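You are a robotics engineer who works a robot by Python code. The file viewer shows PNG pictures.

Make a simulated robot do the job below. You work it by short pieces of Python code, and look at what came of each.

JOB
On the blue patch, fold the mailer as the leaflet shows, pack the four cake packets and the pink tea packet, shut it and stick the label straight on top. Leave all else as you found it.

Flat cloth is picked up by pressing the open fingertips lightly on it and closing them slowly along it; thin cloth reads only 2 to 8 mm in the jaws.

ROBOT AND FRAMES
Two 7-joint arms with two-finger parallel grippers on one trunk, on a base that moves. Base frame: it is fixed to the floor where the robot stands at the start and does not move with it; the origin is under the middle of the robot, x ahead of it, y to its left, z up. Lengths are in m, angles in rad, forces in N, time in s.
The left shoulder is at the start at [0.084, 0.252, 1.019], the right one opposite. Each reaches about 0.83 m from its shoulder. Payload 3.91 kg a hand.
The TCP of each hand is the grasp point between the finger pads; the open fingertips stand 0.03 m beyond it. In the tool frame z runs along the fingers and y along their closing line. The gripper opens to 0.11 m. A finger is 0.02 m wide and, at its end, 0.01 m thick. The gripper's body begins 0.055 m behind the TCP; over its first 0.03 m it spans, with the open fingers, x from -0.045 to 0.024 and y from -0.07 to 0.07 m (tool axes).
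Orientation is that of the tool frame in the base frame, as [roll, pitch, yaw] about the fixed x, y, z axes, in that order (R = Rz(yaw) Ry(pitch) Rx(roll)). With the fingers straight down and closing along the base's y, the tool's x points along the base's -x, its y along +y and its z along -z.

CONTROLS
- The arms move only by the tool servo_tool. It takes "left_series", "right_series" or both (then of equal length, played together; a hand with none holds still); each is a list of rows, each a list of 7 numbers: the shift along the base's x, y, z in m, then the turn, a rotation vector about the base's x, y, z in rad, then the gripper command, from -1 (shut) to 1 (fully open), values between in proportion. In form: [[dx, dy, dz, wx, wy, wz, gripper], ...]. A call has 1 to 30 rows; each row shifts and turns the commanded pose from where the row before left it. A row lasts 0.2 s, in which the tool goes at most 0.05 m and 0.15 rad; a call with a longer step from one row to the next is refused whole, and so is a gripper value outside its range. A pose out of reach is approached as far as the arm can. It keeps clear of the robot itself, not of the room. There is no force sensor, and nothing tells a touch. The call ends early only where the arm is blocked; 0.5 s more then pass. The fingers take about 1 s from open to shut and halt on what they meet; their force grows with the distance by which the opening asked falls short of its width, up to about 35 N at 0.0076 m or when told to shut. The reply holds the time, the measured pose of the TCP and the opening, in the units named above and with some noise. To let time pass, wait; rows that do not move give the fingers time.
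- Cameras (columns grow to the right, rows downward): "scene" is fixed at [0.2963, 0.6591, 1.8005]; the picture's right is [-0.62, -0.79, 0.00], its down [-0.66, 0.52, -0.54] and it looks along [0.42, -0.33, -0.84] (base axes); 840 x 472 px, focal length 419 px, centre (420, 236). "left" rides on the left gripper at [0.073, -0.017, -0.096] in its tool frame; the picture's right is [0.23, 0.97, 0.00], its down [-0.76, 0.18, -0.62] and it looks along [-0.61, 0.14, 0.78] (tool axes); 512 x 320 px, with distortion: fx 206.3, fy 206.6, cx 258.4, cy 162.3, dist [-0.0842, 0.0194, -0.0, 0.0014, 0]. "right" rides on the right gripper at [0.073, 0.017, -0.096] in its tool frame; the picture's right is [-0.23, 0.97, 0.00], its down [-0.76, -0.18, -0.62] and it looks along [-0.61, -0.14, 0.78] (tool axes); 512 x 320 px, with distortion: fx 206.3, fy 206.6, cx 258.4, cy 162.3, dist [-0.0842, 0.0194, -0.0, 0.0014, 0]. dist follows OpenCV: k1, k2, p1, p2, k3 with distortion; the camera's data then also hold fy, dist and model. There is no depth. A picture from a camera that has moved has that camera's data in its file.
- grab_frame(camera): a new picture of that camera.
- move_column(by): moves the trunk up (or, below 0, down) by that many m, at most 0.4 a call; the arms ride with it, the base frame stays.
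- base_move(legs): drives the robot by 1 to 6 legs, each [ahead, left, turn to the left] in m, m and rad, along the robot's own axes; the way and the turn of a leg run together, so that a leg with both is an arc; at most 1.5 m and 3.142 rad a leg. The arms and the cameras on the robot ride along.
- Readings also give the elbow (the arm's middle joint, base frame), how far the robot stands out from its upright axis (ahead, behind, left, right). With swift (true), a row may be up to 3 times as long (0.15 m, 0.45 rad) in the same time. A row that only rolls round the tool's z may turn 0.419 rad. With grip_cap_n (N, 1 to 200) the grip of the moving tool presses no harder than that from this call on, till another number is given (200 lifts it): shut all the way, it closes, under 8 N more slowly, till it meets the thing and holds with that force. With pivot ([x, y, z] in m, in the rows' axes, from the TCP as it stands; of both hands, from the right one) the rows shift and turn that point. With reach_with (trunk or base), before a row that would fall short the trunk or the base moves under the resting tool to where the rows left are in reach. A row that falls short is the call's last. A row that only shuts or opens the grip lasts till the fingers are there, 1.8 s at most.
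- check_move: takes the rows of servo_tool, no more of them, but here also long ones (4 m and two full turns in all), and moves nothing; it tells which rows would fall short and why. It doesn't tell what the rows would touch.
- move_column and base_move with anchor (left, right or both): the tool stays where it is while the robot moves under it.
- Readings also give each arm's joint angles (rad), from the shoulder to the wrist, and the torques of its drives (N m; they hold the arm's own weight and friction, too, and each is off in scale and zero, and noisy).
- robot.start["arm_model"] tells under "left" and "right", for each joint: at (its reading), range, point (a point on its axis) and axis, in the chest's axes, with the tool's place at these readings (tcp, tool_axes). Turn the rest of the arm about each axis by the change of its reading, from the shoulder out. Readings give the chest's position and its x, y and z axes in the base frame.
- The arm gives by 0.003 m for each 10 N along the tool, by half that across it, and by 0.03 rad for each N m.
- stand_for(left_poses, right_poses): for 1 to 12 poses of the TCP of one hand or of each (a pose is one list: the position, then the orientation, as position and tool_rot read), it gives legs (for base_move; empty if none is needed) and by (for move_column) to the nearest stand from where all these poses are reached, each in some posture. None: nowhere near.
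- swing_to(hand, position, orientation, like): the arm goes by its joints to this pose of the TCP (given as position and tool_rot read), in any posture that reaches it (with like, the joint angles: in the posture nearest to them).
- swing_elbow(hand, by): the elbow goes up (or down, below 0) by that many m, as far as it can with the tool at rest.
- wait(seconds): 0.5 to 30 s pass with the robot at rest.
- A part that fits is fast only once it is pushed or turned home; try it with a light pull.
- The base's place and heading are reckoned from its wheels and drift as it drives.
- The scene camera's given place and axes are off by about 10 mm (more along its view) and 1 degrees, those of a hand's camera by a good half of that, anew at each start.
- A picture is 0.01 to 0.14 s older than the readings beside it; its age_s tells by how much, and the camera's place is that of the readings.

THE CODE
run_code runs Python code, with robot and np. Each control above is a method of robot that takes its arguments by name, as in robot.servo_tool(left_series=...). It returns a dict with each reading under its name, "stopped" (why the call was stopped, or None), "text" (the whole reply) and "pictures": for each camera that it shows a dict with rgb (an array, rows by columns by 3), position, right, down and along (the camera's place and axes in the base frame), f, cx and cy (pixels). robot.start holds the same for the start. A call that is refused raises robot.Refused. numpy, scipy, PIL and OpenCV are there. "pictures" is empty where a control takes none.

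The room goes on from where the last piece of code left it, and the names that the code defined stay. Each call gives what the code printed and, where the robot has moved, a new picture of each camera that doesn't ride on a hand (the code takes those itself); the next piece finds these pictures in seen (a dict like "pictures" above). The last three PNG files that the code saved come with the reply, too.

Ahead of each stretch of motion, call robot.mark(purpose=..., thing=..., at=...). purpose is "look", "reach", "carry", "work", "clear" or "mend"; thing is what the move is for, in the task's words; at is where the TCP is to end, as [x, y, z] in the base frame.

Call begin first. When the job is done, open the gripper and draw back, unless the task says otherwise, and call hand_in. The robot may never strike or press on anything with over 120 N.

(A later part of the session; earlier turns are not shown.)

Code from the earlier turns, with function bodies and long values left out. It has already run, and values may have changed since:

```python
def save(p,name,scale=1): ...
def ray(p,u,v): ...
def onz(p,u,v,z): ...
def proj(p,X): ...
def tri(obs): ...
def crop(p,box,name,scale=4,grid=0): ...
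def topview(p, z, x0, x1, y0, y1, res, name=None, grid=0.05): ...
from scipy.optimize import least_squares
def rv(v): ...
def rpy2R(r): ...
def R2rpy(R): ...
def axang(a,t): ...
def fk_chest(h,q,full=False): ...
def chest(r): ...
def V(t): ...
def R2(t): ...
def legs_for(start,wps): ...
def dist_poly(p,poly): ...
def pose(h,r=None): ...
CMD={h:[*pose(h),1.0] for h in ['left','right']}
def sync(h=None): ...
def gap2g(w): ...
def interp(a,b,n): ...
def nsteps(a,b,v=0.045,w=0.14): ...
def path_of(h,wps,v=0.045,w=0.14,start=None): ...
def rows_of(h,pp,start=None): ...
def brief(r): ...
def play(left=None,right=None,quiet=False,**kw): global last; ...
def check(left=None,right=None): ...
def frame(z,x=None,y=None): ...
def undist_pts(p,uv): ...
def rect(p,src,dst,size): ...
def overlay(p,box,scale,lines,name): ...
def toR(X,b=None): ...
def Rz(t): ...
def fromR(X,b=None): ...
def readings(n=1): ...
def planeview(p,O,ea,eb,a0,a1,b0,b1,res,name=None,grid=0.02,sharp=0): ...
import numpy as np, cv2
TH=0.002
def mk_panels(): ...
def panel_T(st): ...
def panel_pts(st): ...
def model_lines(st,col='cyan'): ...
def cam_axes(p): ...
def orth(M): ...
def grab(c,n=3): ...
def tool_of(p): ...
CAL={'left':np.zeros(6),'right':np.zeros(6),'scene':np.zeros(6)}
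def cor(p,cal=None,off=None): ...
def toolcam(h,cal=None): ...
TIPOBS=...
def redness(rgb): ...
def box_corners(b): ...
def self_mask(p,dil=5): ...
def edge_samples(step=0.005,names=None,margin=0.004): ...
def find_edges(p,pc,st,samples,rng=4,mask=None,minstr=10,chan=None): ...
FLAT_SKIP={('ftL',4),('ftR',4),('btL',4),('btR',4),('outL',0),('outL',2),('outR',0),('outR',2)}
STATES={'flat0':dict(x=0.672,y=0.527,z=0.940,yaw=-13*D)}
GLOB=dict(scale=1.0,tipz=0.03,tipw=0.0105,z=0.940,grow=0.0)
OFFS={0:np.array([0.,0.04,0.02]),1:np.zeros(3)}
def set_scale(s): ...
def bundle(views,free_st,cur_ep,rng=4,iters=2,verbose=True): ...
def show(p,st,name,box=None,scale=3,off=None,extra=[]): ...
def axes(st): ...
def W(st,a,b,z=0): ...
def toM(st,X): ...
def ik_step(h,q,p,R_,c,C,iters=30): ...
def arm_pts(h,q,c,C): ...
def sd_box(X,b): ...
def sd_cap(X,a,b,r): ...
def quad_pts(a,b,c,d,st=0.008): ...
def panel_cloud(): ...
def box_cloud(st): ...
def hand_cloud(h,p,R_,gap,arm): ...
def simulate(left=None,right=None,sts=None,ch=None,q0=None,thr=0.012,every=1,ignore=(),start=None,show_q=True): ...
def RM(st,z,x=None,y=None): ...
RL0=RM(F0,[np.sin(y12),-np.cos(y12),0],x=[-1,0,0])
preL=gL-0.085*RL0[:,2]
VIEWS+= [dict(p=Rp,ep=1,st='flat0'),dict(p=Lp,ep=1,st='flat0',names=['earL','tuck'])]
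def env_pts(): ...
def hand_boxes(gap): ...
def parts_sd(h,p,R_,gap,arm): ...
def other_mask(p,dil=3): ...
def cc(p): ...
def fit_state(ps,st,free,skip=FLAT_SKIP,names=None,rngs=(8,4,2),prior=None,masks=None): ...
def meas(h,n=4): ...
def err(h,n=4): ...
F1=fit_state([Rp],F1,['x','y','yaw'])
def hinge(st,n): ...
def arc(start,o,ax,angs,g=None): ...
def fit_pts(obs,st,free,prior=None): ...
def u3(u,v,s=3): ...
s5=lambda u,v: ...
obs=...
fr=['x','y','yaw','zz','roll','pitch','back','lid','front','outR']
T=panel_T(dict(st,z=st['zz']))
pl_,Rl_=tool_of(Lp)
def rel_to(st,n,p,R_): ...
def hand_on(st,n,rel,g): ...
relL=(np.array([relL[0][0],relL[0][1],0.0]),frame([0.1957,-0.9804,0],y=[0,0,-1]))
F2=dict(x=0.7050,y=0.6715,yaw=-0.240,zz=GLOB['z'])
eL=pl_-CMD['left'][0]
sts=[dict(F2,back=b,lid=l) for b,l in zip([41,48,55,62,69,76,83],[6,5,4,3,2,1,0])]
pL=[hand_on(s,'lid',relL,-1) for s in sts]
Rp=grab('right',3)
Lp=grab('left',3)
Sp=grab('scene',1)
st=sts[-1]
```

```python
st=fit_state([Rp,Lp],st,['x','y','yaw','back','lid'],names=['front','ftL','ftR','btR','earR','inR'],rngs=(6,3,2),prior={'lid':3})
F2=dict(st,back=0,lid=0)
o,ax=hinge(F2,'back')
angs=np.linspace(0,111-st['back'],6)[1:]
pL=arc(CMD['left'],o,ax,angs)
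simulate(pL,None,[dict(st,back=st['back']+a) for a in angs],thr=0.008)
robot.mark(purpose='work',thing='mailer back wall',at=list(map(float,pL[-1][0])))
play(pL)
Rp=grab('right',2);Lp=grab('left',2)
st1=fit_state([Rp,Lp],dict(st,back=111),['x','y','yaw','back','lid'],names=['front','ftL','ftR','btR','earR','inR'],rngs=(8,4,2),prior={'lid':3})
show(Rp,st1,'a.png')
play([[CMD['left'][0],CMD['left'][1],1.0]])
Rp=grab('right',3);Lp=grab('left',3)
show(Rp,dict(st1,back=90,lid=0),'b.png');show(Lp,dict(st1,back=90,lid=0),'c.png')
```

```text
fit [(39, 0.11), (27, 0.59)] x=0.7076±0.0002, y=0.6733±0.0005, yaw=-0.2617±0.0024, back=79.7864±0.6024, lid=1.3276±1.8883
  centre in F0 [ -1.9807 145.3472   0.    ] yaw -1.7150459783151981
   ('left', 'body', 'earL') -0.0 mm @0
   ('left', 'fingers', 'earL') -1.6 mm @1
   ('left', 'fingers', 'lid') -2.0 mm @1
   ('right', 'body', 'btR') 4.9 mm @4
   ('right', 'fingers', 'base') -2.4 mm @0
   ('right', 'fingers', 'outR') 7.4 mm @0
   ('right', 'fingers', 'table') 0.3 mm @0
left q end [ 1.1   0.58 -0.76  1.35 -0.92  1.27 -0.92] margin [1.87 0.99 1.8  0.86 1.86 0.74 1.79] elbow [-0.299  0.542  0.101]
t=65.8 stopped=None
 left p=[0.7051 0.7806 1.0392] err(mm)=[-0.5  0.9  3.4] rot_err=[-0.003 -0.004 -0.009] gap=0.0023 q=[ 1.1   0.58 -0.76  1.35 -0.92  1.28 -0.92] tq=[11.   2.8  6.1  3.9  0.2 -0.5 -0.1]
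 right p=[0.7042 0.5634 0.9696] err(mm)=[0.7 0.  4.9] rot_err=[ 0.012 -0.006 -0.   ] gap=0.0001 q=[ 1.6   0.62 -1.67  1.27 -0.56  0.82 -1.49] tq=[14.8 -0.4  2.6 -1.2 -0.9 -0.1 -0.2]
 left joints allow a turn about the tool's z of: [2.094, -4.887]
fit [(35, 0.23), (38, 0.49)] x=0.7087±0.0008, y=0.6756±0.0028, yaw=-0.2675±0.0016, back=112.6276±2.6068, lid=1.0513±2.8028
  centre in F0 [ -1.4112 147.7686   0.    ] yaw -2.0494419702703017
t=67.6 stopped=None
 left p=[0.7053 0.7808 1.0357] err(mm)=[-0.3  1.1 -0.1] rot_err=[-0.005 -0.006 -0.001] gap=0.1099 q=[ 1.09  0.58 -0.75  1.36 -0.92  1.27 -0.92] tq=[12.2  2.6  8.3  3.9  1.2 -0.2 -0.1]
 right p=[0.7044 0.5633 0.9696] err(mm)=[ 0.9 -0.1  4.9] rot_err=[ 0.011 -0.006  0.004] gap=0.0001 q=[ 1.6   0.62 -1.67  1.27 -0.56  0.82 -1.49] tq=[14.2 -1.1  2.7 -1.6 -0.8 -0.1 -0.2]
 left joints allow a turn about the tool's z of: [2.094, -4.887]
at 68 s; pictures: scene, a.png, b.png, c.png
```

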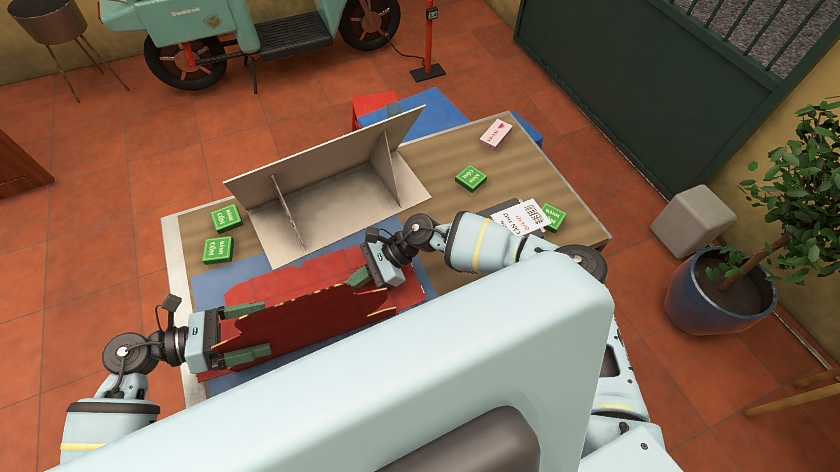

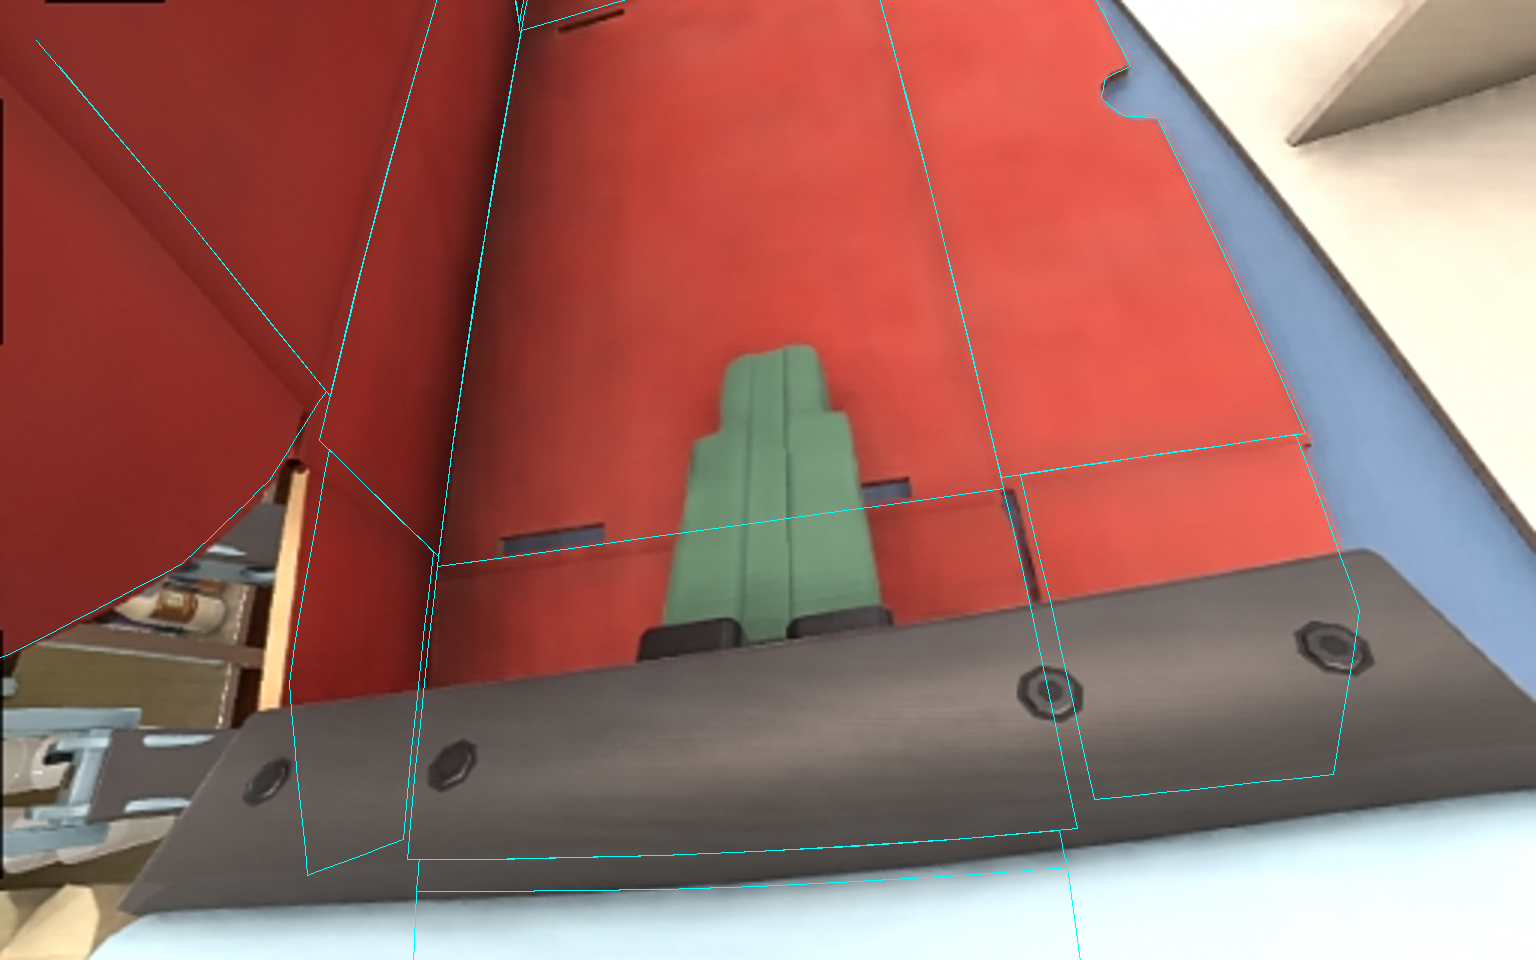

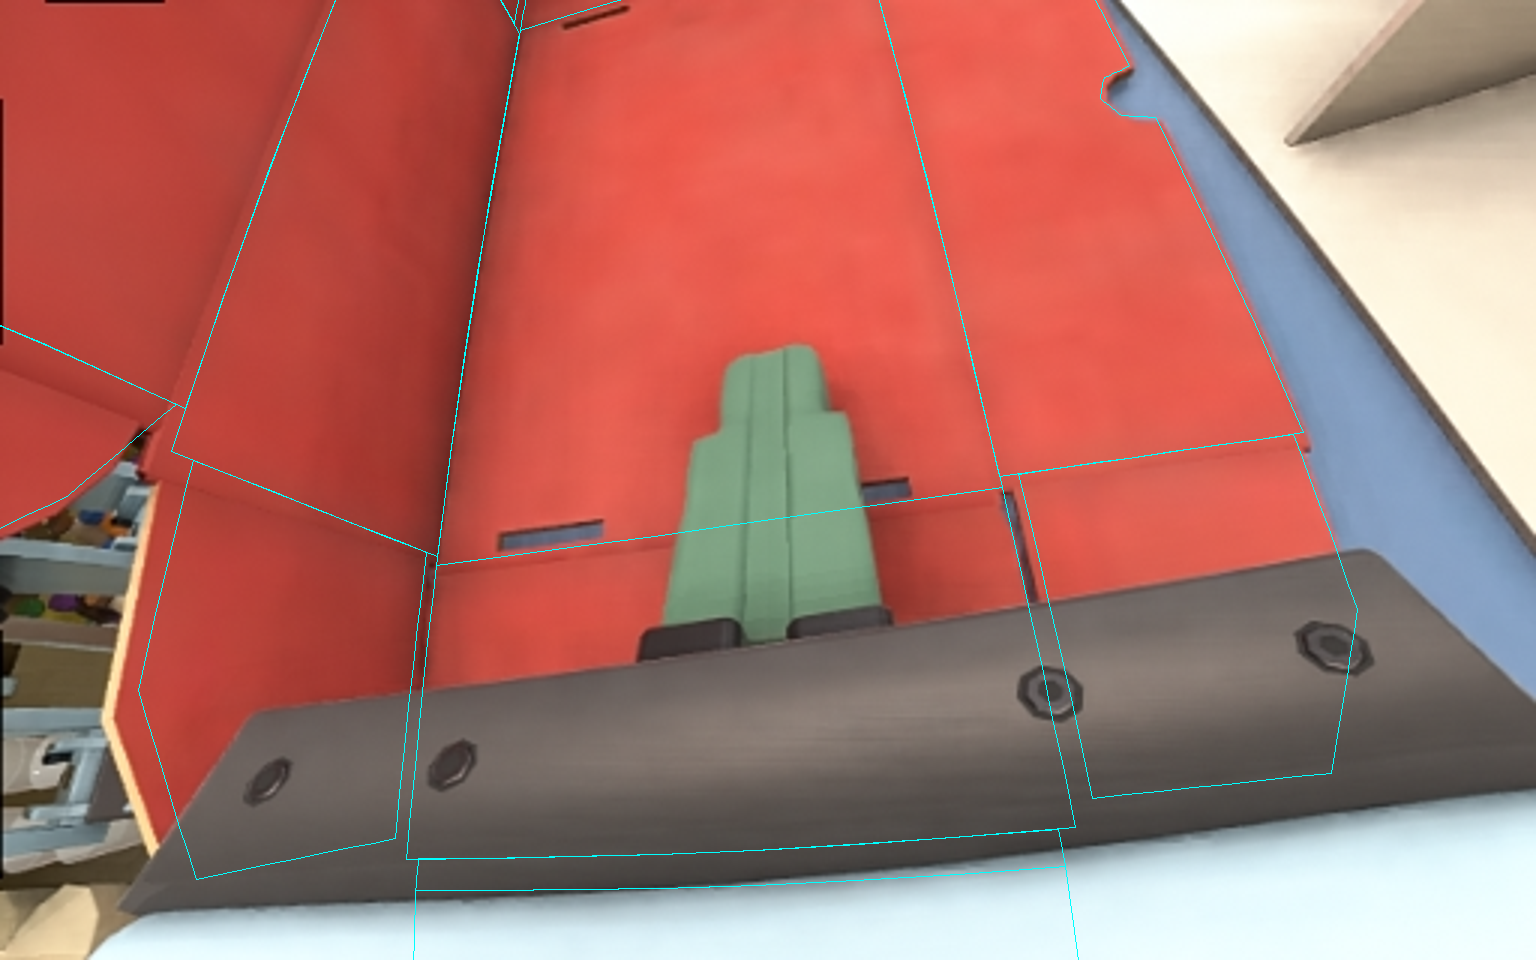

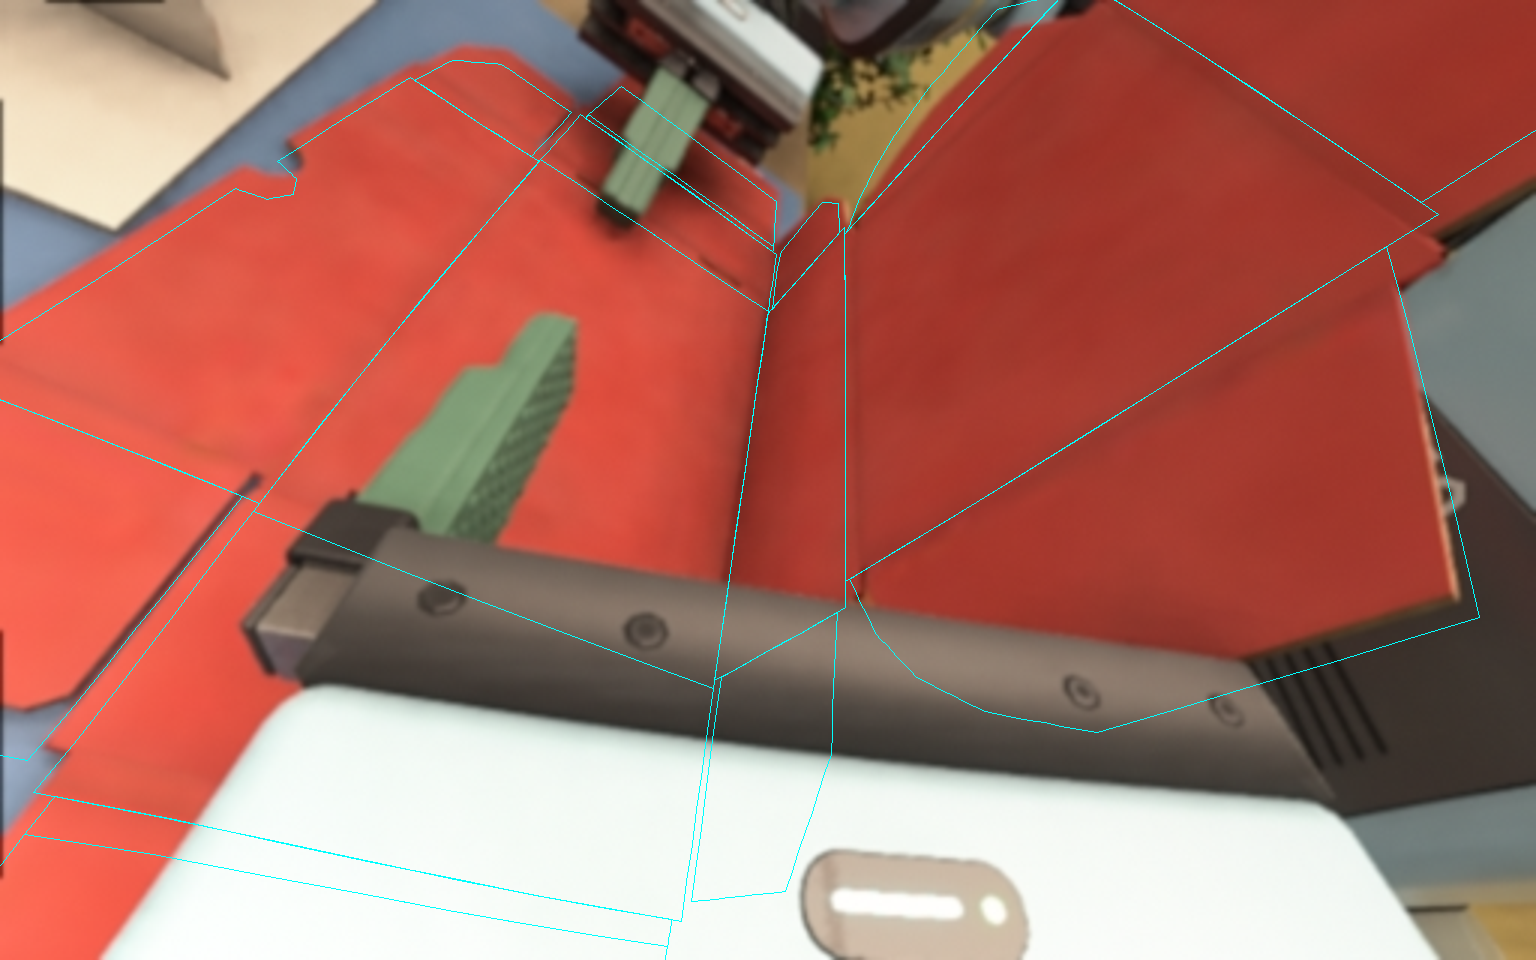

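```python
v=VIEWS[4];stf=dict(STATES['flat0']);O,ea,eb=axes(stf);sc=GLOB['scale']
planeview(cc(v['p']),O+[0,0,0.002],ea*sc,eb*sc,-0.14,0.14,0.06,0.26,1/5000,'a.png',grid=0.01,sharp=1)
O,ea,eb=axes(F2)
planeview(cc(Rp),O+[0,0,0.002],ea*sc,eb*sc,-0.08,0.14,-0.15,0.12,1/5000,'b.png',grid=0.01,sharp=1)
planeview(cc(Lp),O+[0,0,0.002],ea*sc,eb*sc,-0.08,0.14,-0.15,0.18,1/4500,'c.png',grid=0.01,sharp=1)
```

```text
at 68 s; pictures: a.png, b.png, c.png
```

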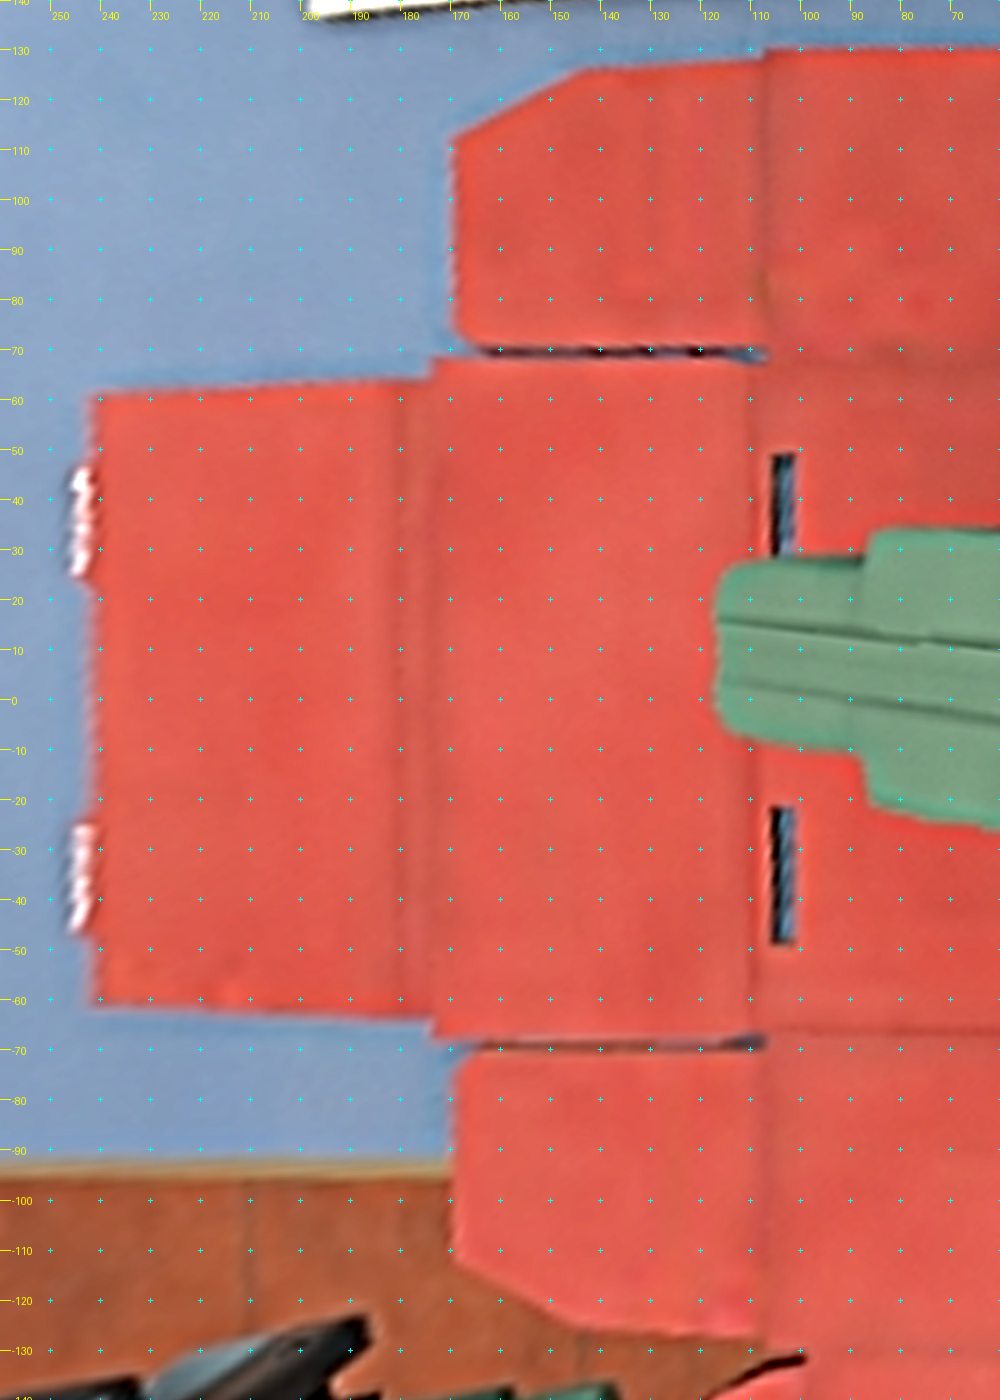

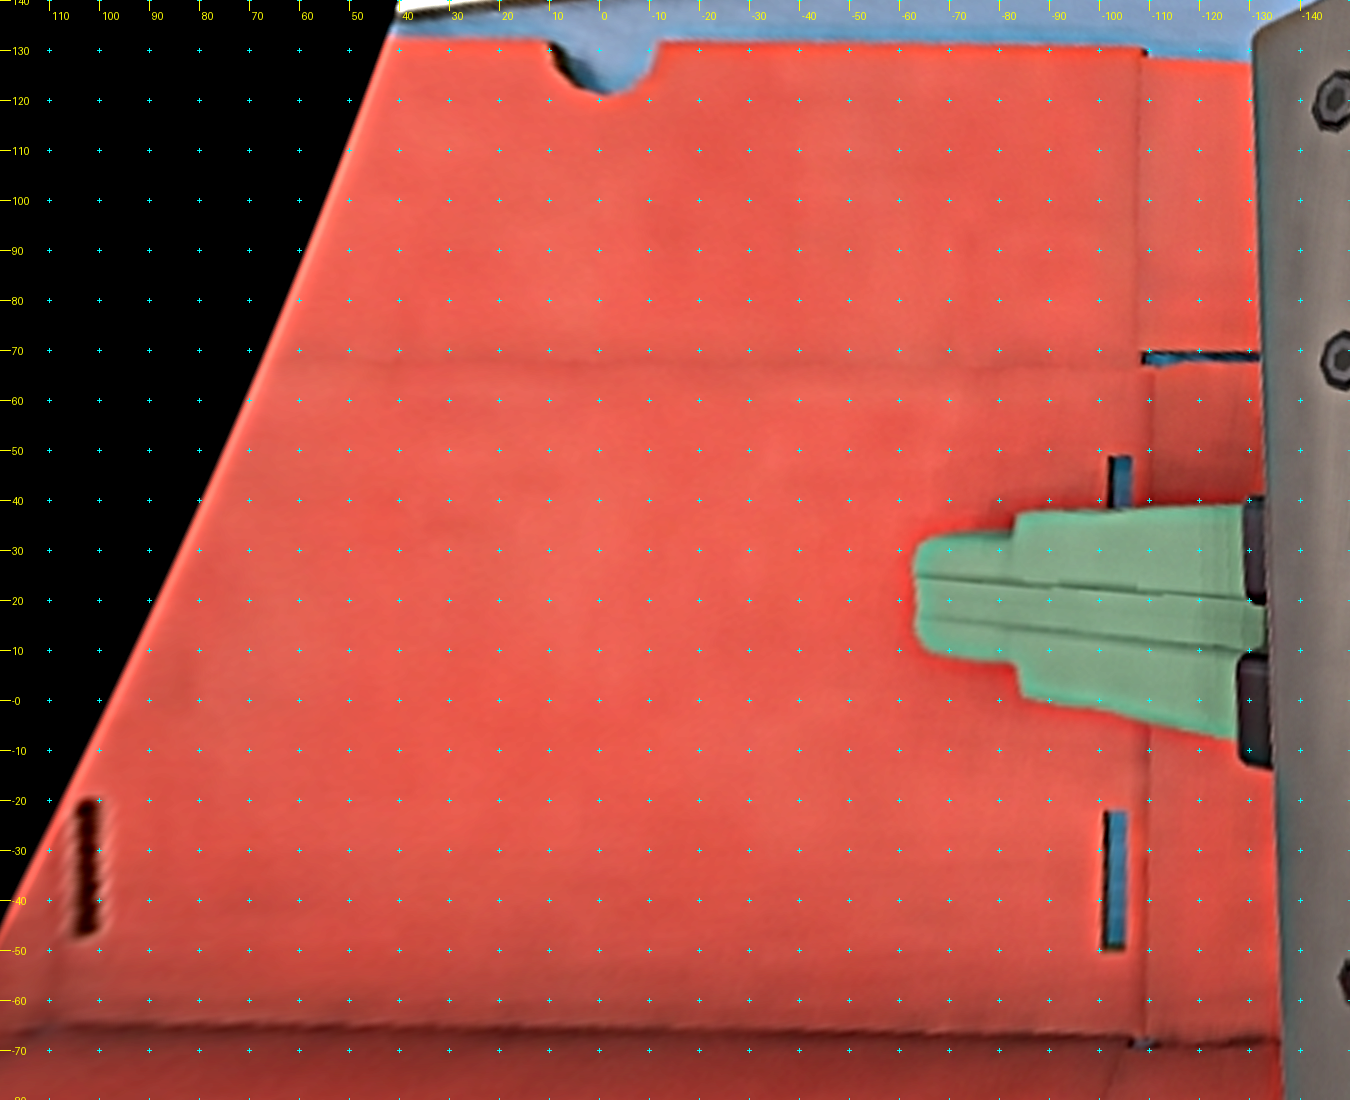

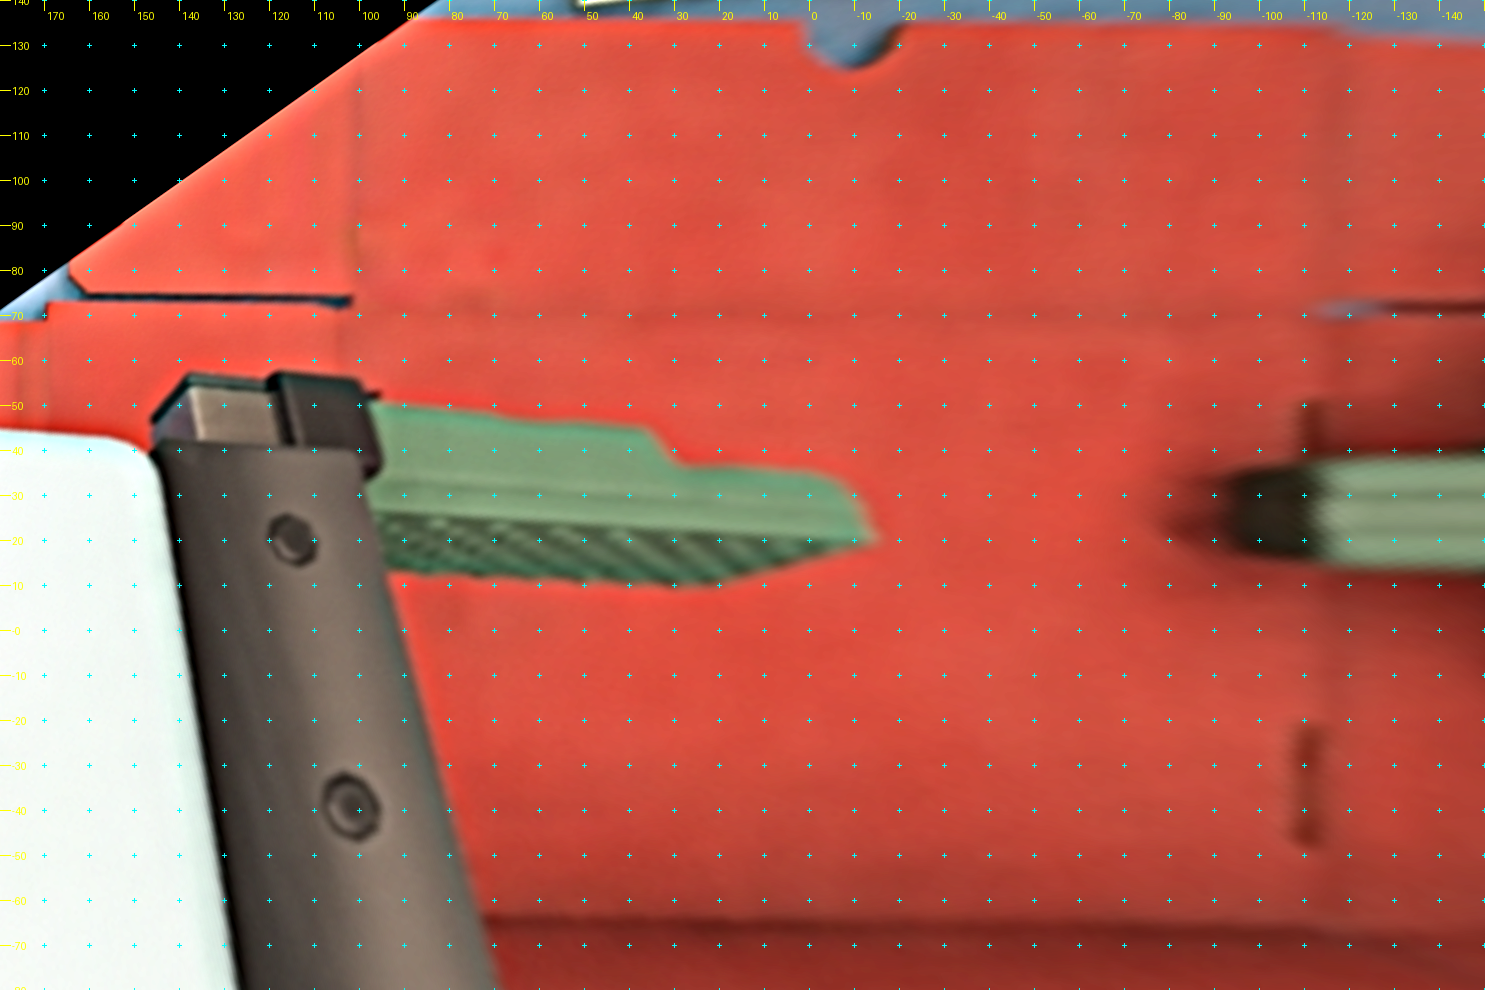

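```python
def box_lines(b,p,R_,col='yellow'):
    c=box_corners(b)@R_.T+p;E=[(0,1),(2,3),(4,5),(6,7),(0,2),(1,3),(4,6),(5,7),(0,4),(1,5),(2,6),(3,7)]
    return [(c[list(e)],col) for e in E]
def finger_lines(p,R_,gap,col='yellow'):
    B=hand_boxes(gap);return sum([box_lines(B[i],p,R_,col) for i in (0,1,3,4)],[])
Lq,Rq=Lp,Rp
overlay(cc(Lp),(150,0,300,130),10,finger_lines(*tool_of(Rp),0.0001)+finger_lines(*tool_of(Lp),0.11),'a.png')
# earlier right picture with the left hand 40 mm open
overlay(cc(VIEWS[4]['p']),(70,50,170,140),12,finger_lines(np.array(preL),RL0,0.0402),'b.png')
overlay(cc(Rp),(200,100,320,220),10,finger_lines(*tool_of(Rp),0.0001),'c.png')
```

```text
at 68 s; pictures: a.png, b.png, c.png
```

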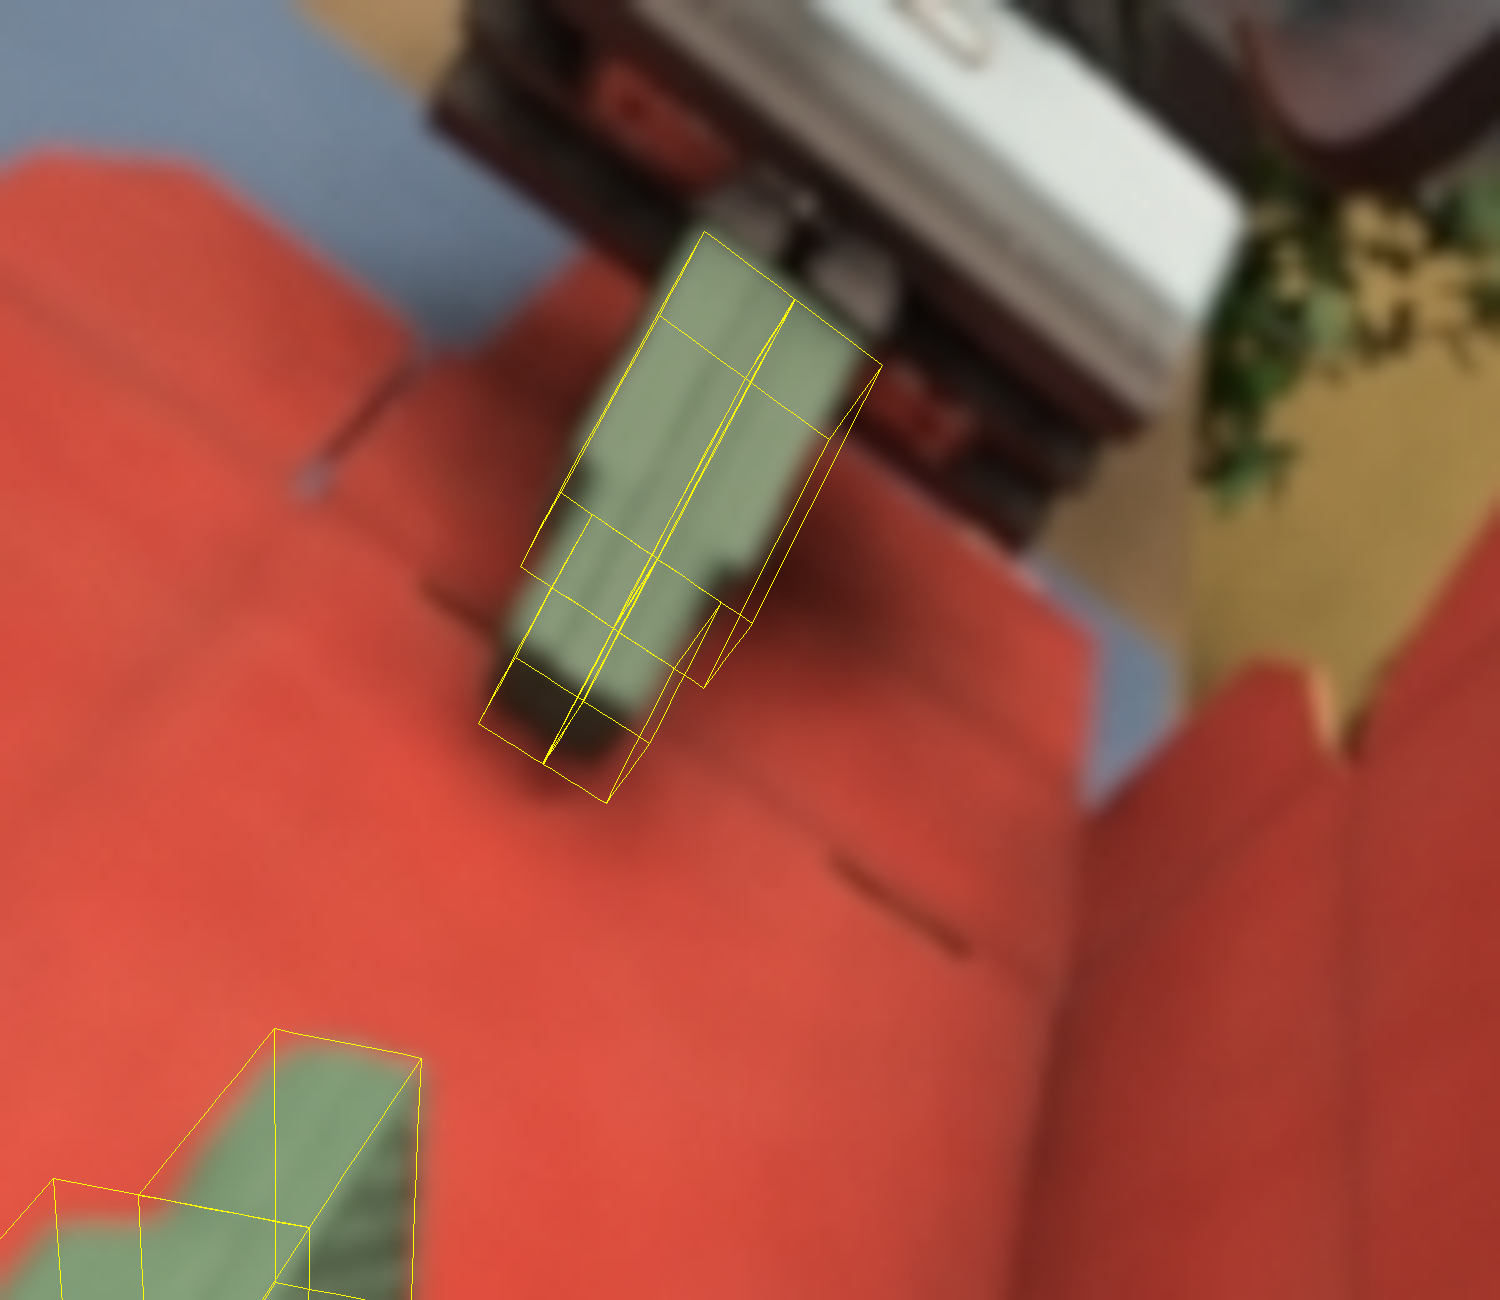

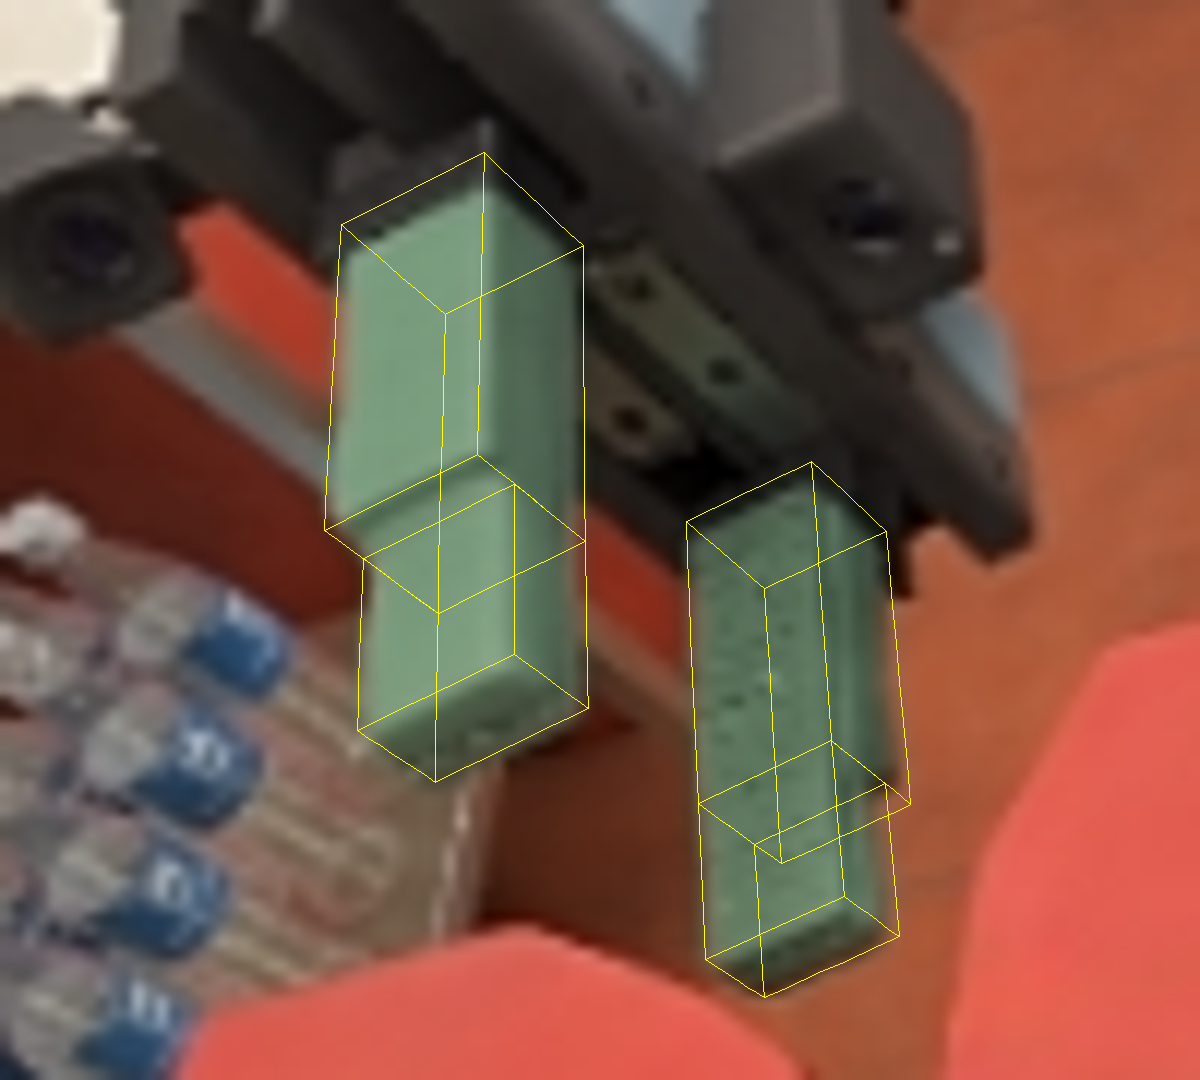

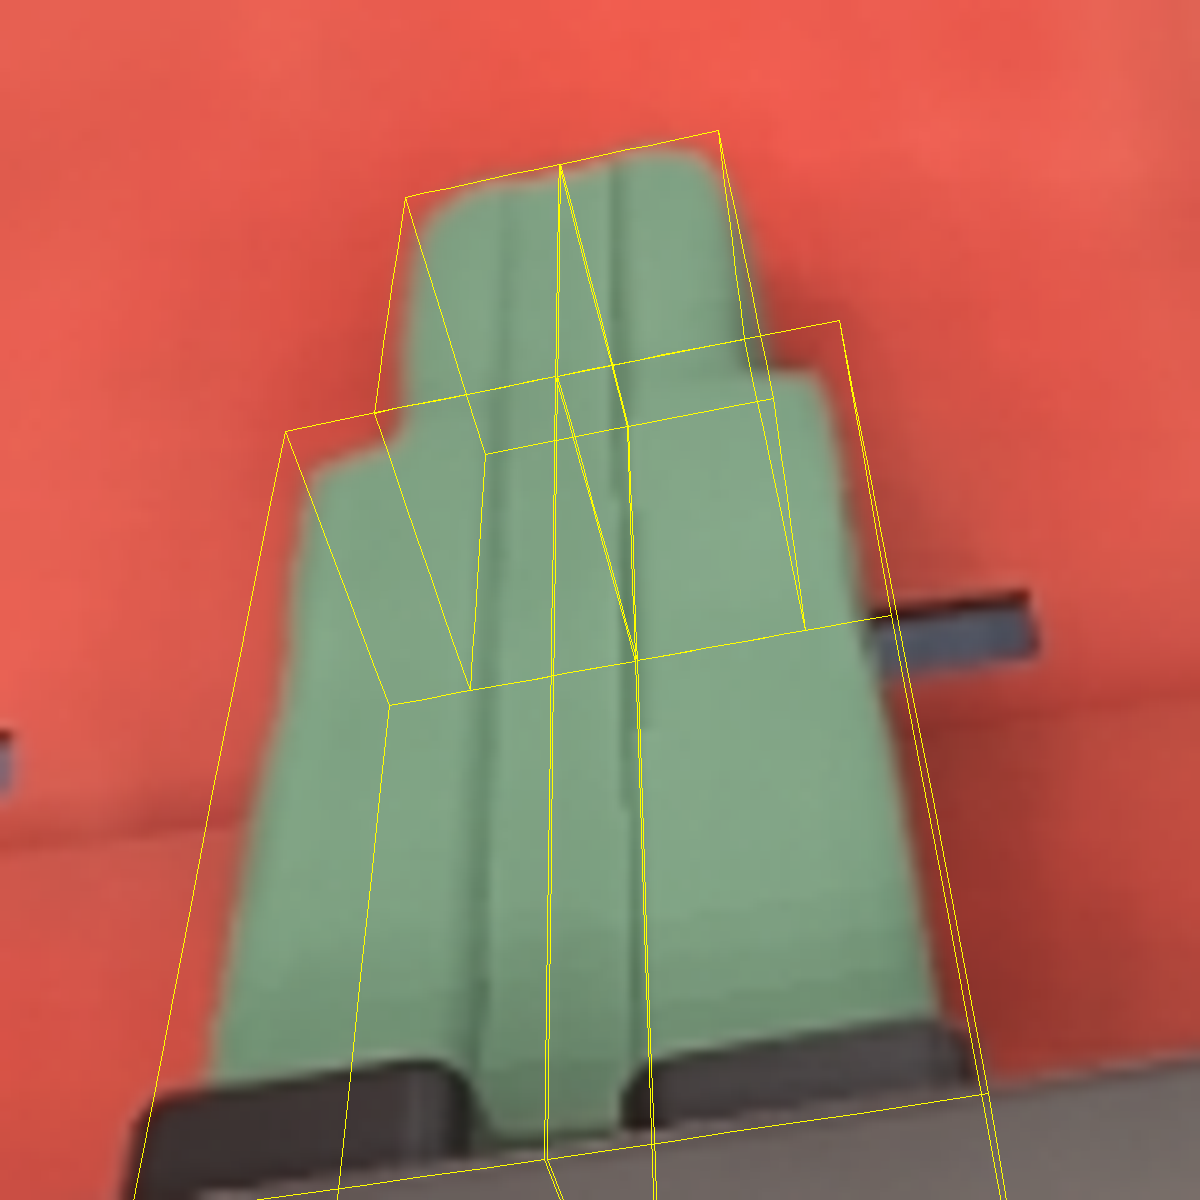

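```python
def mk_panels():
    P={}
    def add(n,par,h,poly,free): P[n]=dict(par=par,h=None if h is None else (np.array([*h[0],0.])/1000,np.array([*h[1],0.])),poly=np.c_[np.array(poly,float)/1000,np.zeros(len(poly))],free=free)
    add('base',None,None,[(66.7,109.5),(66.7,-109.5),(-66.7,-109.5),(-66.7,109.5)],[])
    add('front','base',((66.7,0),(0,-1)),[(66.7,107.2),(130.3,107.2),(130.3,11),(122.6,7.8),(119.5,0),(122.6,-7.8),(130.3,-11),(130.3,-107.2),(66.7,-107.2)],[1,6])
    add('back','base',((-66.7,0),(0,1)),[(-66.7,107.2),(-131,107.2),(-131,-107.2),(-66.7,-107.2)],[])
    add('lid','back',((-131,0),(0,1)),[(-131,98.8),(-263,98.8),(-263,-98.8),(-131,-98.8)],[])
    add('tuck','lid',((-263,0),(0,1)),[(-263,94.5),(-303,94.5),(-316.5,89),(-322,76),(-322,-76),(-316.5,-89),(-303,-94.5),(-263,-94.5)],[0,3,6])
    for s,k in [(1,'L'),(-1,'R')]:
        m=lambda pts:[(a,s*b) for a,b in pts]
        add('ft'+k,'front',((0,s*107.2),(s,0)),m([(70.3,107.2),(128.2,107.2),(125.7,143),(112,169.5),(70.3,169.5)]),[1,2,3,4])
        add('bt'+k,'back',((0,s*107.2),(s,0)),m([(-70.3,107.2),(-128.2,107.2),(-125.7,143),(-112,169.5),(-70.3,169.5)]),[1,2,3,4])
        add('ear'+k,'lid',((0,s*98.8),(s,0)),m([(-133,98.8),(-142.5,118),(-155,133),(-171,145),(-191,154),(-238,154),(-257,98.8)]),[1,2,3,4,5])
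        add('out'+k,'base',((0,s*109.5),(s,0)),m([(68,109.5),(68,174),(-68,174),(-68,109.5)]),[0,2])
        add('sp'+k,'out'+k,((0,s*174),(s,0)),m([(64.3,174),(64.3,180.5),(-64.3,180.5),(-64.3,174)]),[])
        add('in'+k,'sp'+k,((0,s*180.5),(s,0)),m([(64.3,180.5),(61.3,242),(-61.3,242),(-64.3,180.5)]),[0,1,2])
    return P
PAN=mk_panels();PAN0={n:dict(Pn) for n,Pn in PAN.items()};set_scale(GLOB['scale']);PCL=panel_cloud()
O,ea,eb=axes(F2)
def px(p,a,b): return proj(cc(p),O+[0,0,0.002]+ea*sc*a/1000+eb*sc*b/1000)[0]
ptsR=[('base',m,px(Rq,*q)) for q,m in [((68.7,-108.3),(68.7,-107.3)),((49,-104),(49.3,-103.3)),((-36.2,-103.1),(-35.5,-103.3)),((-33.6,102.4),(-35.5,103.3)),((121,-1.0),(119.5,0)),((130.4,-109.3),(130.3,-107.5))]]
ptsL=[('base',m,px(Lq,*q)) for q,m in [((73,101.6),(68.7,107.3)),((73,169.3),(68,174)),((124.8,-9.5),(119.5,0)),((-34.5,-110.5),(-35.5,-103.3)),((51,-111),(49.3,-103.3)),((71,-112.5),(68.7,-107.3))]]
ptsL+=[('earL',(-238,154),np.array(u3(1460,601))),('lid',(-263,98.8),np.array(u3(1444,260)))]
def bundle(views,free_st,cur_ep,rng=4,iters=2,verbose=True):
    eps=sorted({v['ep'] for v in views}-{cur_ep})
    keys=[(s,k) for s in free_st for k in free_st[s]]
    for it in range(iters):
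        set_scale(GLOB['scale'])
        for v in views:
            st=dict(STATES[v['st']],z=GLOB['z'])
            smp=[s for s in edge_samples(names=v.get('names')) if (s[0],s[1]) not in v.get('skip',FLAT_SKIP)]
            ob=find_edges(v['p'],cor(v['p'],None,OFFS[v['ep']]),st,smp,rng if it==0 else 2,mask=v.get('mask'))
            if it==0 and v.get('pts'): ob=[]
            v['obs']=dict(n=[o[0] for o in ob],X=np.array([o[2] for o in ob])/GLOB['scale'],nn=np.array([o[3] for o in ob]),uv=np.array([o[4] for o in ob]),m=np.array([o[5] for o in ob]))
        gk=list(GLOB)
        x0=np.r_[CAL['left'],CAL['right'],CAL['scene'],[GLOB[k] for k in gk],np.concatenate([OFFS[e] for e in eps]) if eps else [],[STATES[s].get(k,0) for s,k in keys],np.zeros(6*len(views))]
        def unpack(x):
            cal={'left':x[:6],'right':x[6:12],'scene':x[12:18]};i=18
            gl=dict(zip(gk,x[i:i+len(gk)]));i+=len(gk)
            of={cur_ep:np.zeros(3)}
            for e in eps: of[e]=x[i:i+3];i+=3
            sts={s:dict(STATES[s]) for s in STATES}
            for s,k in keys: sts[s][k]=x[i];i+=1
            return cal,gl,of,sts,x[i:].reshape(-1,6)
        def res(x,split=False):
            cal,gl,of,sts,dv=unpack(x);set_scale(gl['scale']);rr=[];rp=[np.zeros(0)]
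            for v,d6 in zip(views,dv):
                o=v['obs'];p=v['p']
                T=panel_T(dict(sts[v['st']],z=gl['z']));pc=cor(p,cal[p['cam']]+d6,of[v['ep']])
                if v.get('pts'):
                    X=np.array([T[n][0]@np.array([m[0]*gl['scale'],m[1]*gl['scale'],1 if n=='base' else 0])/1000+T[n][1] for n,m,uv in v['pts']])
                    rp.append((proj(pc,X)-np.array([q[2] for q in v['pts']])).ravel())
                if not len(o['n']): rr.append(np.zeros(0));continue
                Rm=np.array([T[n][0] for n in o['n']]);tm=np.array([T[n][1] for n in o['n']])
                Xw=np.einsum('nij,nj->ni',Rm,o['X']*gl['scale']+o['nn']*gl['grow'])+tm
                a_=proj(pc,Xw+Rm[:,:,2]*TH/2);b_=proj(pc,Xw-Rm[:,:,2]*TH/2)
                rr.append(np.maximum(((a_-o['uv'])*o['m']).sum(1),((b_-o['uv'])*o['m']).sum(1)))
            tip=np.concatenate([proj(toolcam(h,cal[h]),[gl['tipw']*sx,sy*g/2,gl['tipz']])[0]-uv for h in TIPOBS for (sx,sy),g,uv in TIPOBS[h]])
            if split: return rr,rp,tip
            e=np.concatenate(rr)/0.5;e=np.sign(e)*np.sqrt(2*np.log1p(e*e/2))*0.4
            e2=np.concatenate(rp)/0.6;e2=np.sign(e2)*np.sqrt(8*(np.sqrt(1+e2*e2/4)-1))
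            pri=np.r_[cal['left'][:3]/0.007,cal['left'][3:]/0.01,cal['right'][:3]/0.007,cal['right'][3:]/0.01,cal['scene'][:3]/0.015,cal['scene'][3:]/0.017,(gl['tipz']-0.03)/0.0007,(gl['tipw']-0.01)/0.001,gl['grow']/0.001,(gl['z']-0.9435)/0.0008]
            pv=np.concatenate([np.r_[d6[:3]/(0.0005 if v['p']['cam']!='scene' else 1e-5),d6[3:]/(0.0015 if v['p']['cam']!='scene' else 1e-5)] for v,d6 in zip(views,dv)])
            return np.r_[e,e2,tip/0.6,pri,pv]
        s=least_squares(res,x0,x_scale='jac',max_nfev=20)
        cal,gl,of,sts,dv=unpack(s.x);CAL.update(cal);GLOB.update(gl);OFFS.update(of);STATES.update(sts);set_scale(gl['scale'])
    if verbose:
        sd=np.sqrt(np.diag(np.linalg.pinv(s.jac.T@s.jac)));rr,rp,tip=res(s.x,True)
        print('rms',[(len(e),round(float(np.median(np.abs(e))),2)) for e in rr if len(e)]);set_scale(gl['scale'])
        print('pts',[np.round(e,1) for e in rp],'tips',np.round(tip,1));print('dv',np.round(dv*1000,1))
        for k in CAL: print(k,CAL[k])
        print({k:round(float(v),4) for k,v in GLOB.items()},'sd',sd[18:18+len(gk)],OFFS)
        i=18+len(gk)+3*len(eps)
        for j,(sn,k) in enumerate(keys): print(sn,k,round(float(STATES[sn][k]),4),'+-',round(float(sd[i+j]),4))
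STATES['b85']=dict(x=F2['x'],y=F2['y'],yaw=F2['yaw']-0.008,back=85,lid=2)
VIEWS+=[dict(p=Rq,ep=1,st='b85',pts=ptsR,mask=other_mask(Rq),names=['front','ftR']),dict(p=Lq,ep=1,st='b85',pts=ptsL,mask=other_mask(Lq),names=['front','ftR','ftL'])]
bundle(VIEWS,{'flat0':['x','y','yaw','back'],'b85':['x','y','yaw','back','lid']},1,rng=3,iters=3)
st=dict(STATES['b85'],zz=GLOB['z'])
show(Rq,st,'b.png');show(Lq,st,'c.png')
Sp=grab('scene',1);show(Sp,st,'a.png',box=(160,200,480,420),scale=5,off=OFFS[0])
simulate([CMD['left']],None,st,thr=0.02)
```

```text
rms [(271, 0.16), (53, 0.27), (170, 0.21), (161, 0.16), (139, 0.15), (26, 0.06)]
pts [array([], dtype=float64), array([-0.2,  0.2,  0.2,  0.2,  0.2,  0.1,  0.2, -0.6, -0.2,  0.3,  0.1, -0. ]), array([-0.3,  0.3,  0.1, -0.1,  0.2,  1.7, -0. ,  0.1, -0.1, -0.2,  0.8, -0.7,  1. ,  0.4, -3.1, -0.2])] tips [ 0.2  0.2 -0.   0.2 -0.4 -0.2 -0.4 -0.5 -0.1 -0.2  0.1 -0.1  0.1 -0.3 -0.2  0. ]
dv [[-0.  -0.   0.   0.   0.  -0. ]
 [ 0.   0.  -0.1 -0.6  0.4  0.1]
 [-0.1 -0.3 -0.1  1.6 -1.   0.5]
 [ 0.2  0.1  0.3 -0.5  0.6  0.5]
 [-0.1 -0.1 -0.3  0.2 -0.5 -0.1]
 [ 0.6  0.4 -0.3 -0.1  0.9  0.5]
 [ 0.1  0.8  0.2 -1.6  0.7 -0.6]]
left [-0.0048  0.0027 -0.0076  0.0046 -0.004  -0.0017]
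right [-0.001   0.0016  0.0101 -0.0017  0.0036  0.0009]
scene [-0.0159 -0.0061  0.0164  0.0023  0.0124 -0.0022]
{'scale': 0.9835, 'tipz': 0.0285, 'tipw': 0.0095, 'z': 0.9445, 'grow': 0.0005} sd [0.0023 0.0005 0.0002 0.0005 0.0002] {0: array([-0.0126,  0.0455,  0.0199]), 1: array([0., 0., 0.])}
flat0 x 0.6753 +- 0.0007
flat0 y 0.5308 +- 0.0007
flat0 yaw -0.233 +- 0.0025
flat0 back -0.8111 +- 0.1977
b85 x 0.7088 +- 0.0005
b85 y 0.671 +- 0.0005
b85 yaw -0.2742 +- 0.0023
b85 back 98.4305 +- 1.5524
b85 lid -20.2311 +- 2.2768
   ('left', 'body', 'btL') 17.3 mm @0
   ('left', 'body', 'earL') -0.2 mm @0
   ('left', 'fingers', 'earL') 5.5 mm @0
   ('left', 'fingers', 'lid') 10.0 mm @0
   ('right', 'body', 'btR') 13.8 mm @0
   ('right', 'body', 'inR') 7.9 mm @0
   ('right', 'body', 'outR') 8.4 mm @0
   ('right', 'body', 'spR') 7.9 mm @0
   ('right', 'body', 'table') 10.4 mm @0
   ('right', 'fingers', 'base') -2.0 mm @0
   ('right', 'fingers', 'outR') 7.8 mm @0
   ('right', 'fingers', 'table') 0.3 mm @0
left q end [ 1.1   0.58 -0.76  1.35 -0.92  1.27 -0.92] margin [1.87 0.98 1.81 1.16 1.94 0.74 2.08] elbow [-0.299  0.542  0.1  ]
at 68 s; pictures: b.png, c.png, a.png
```

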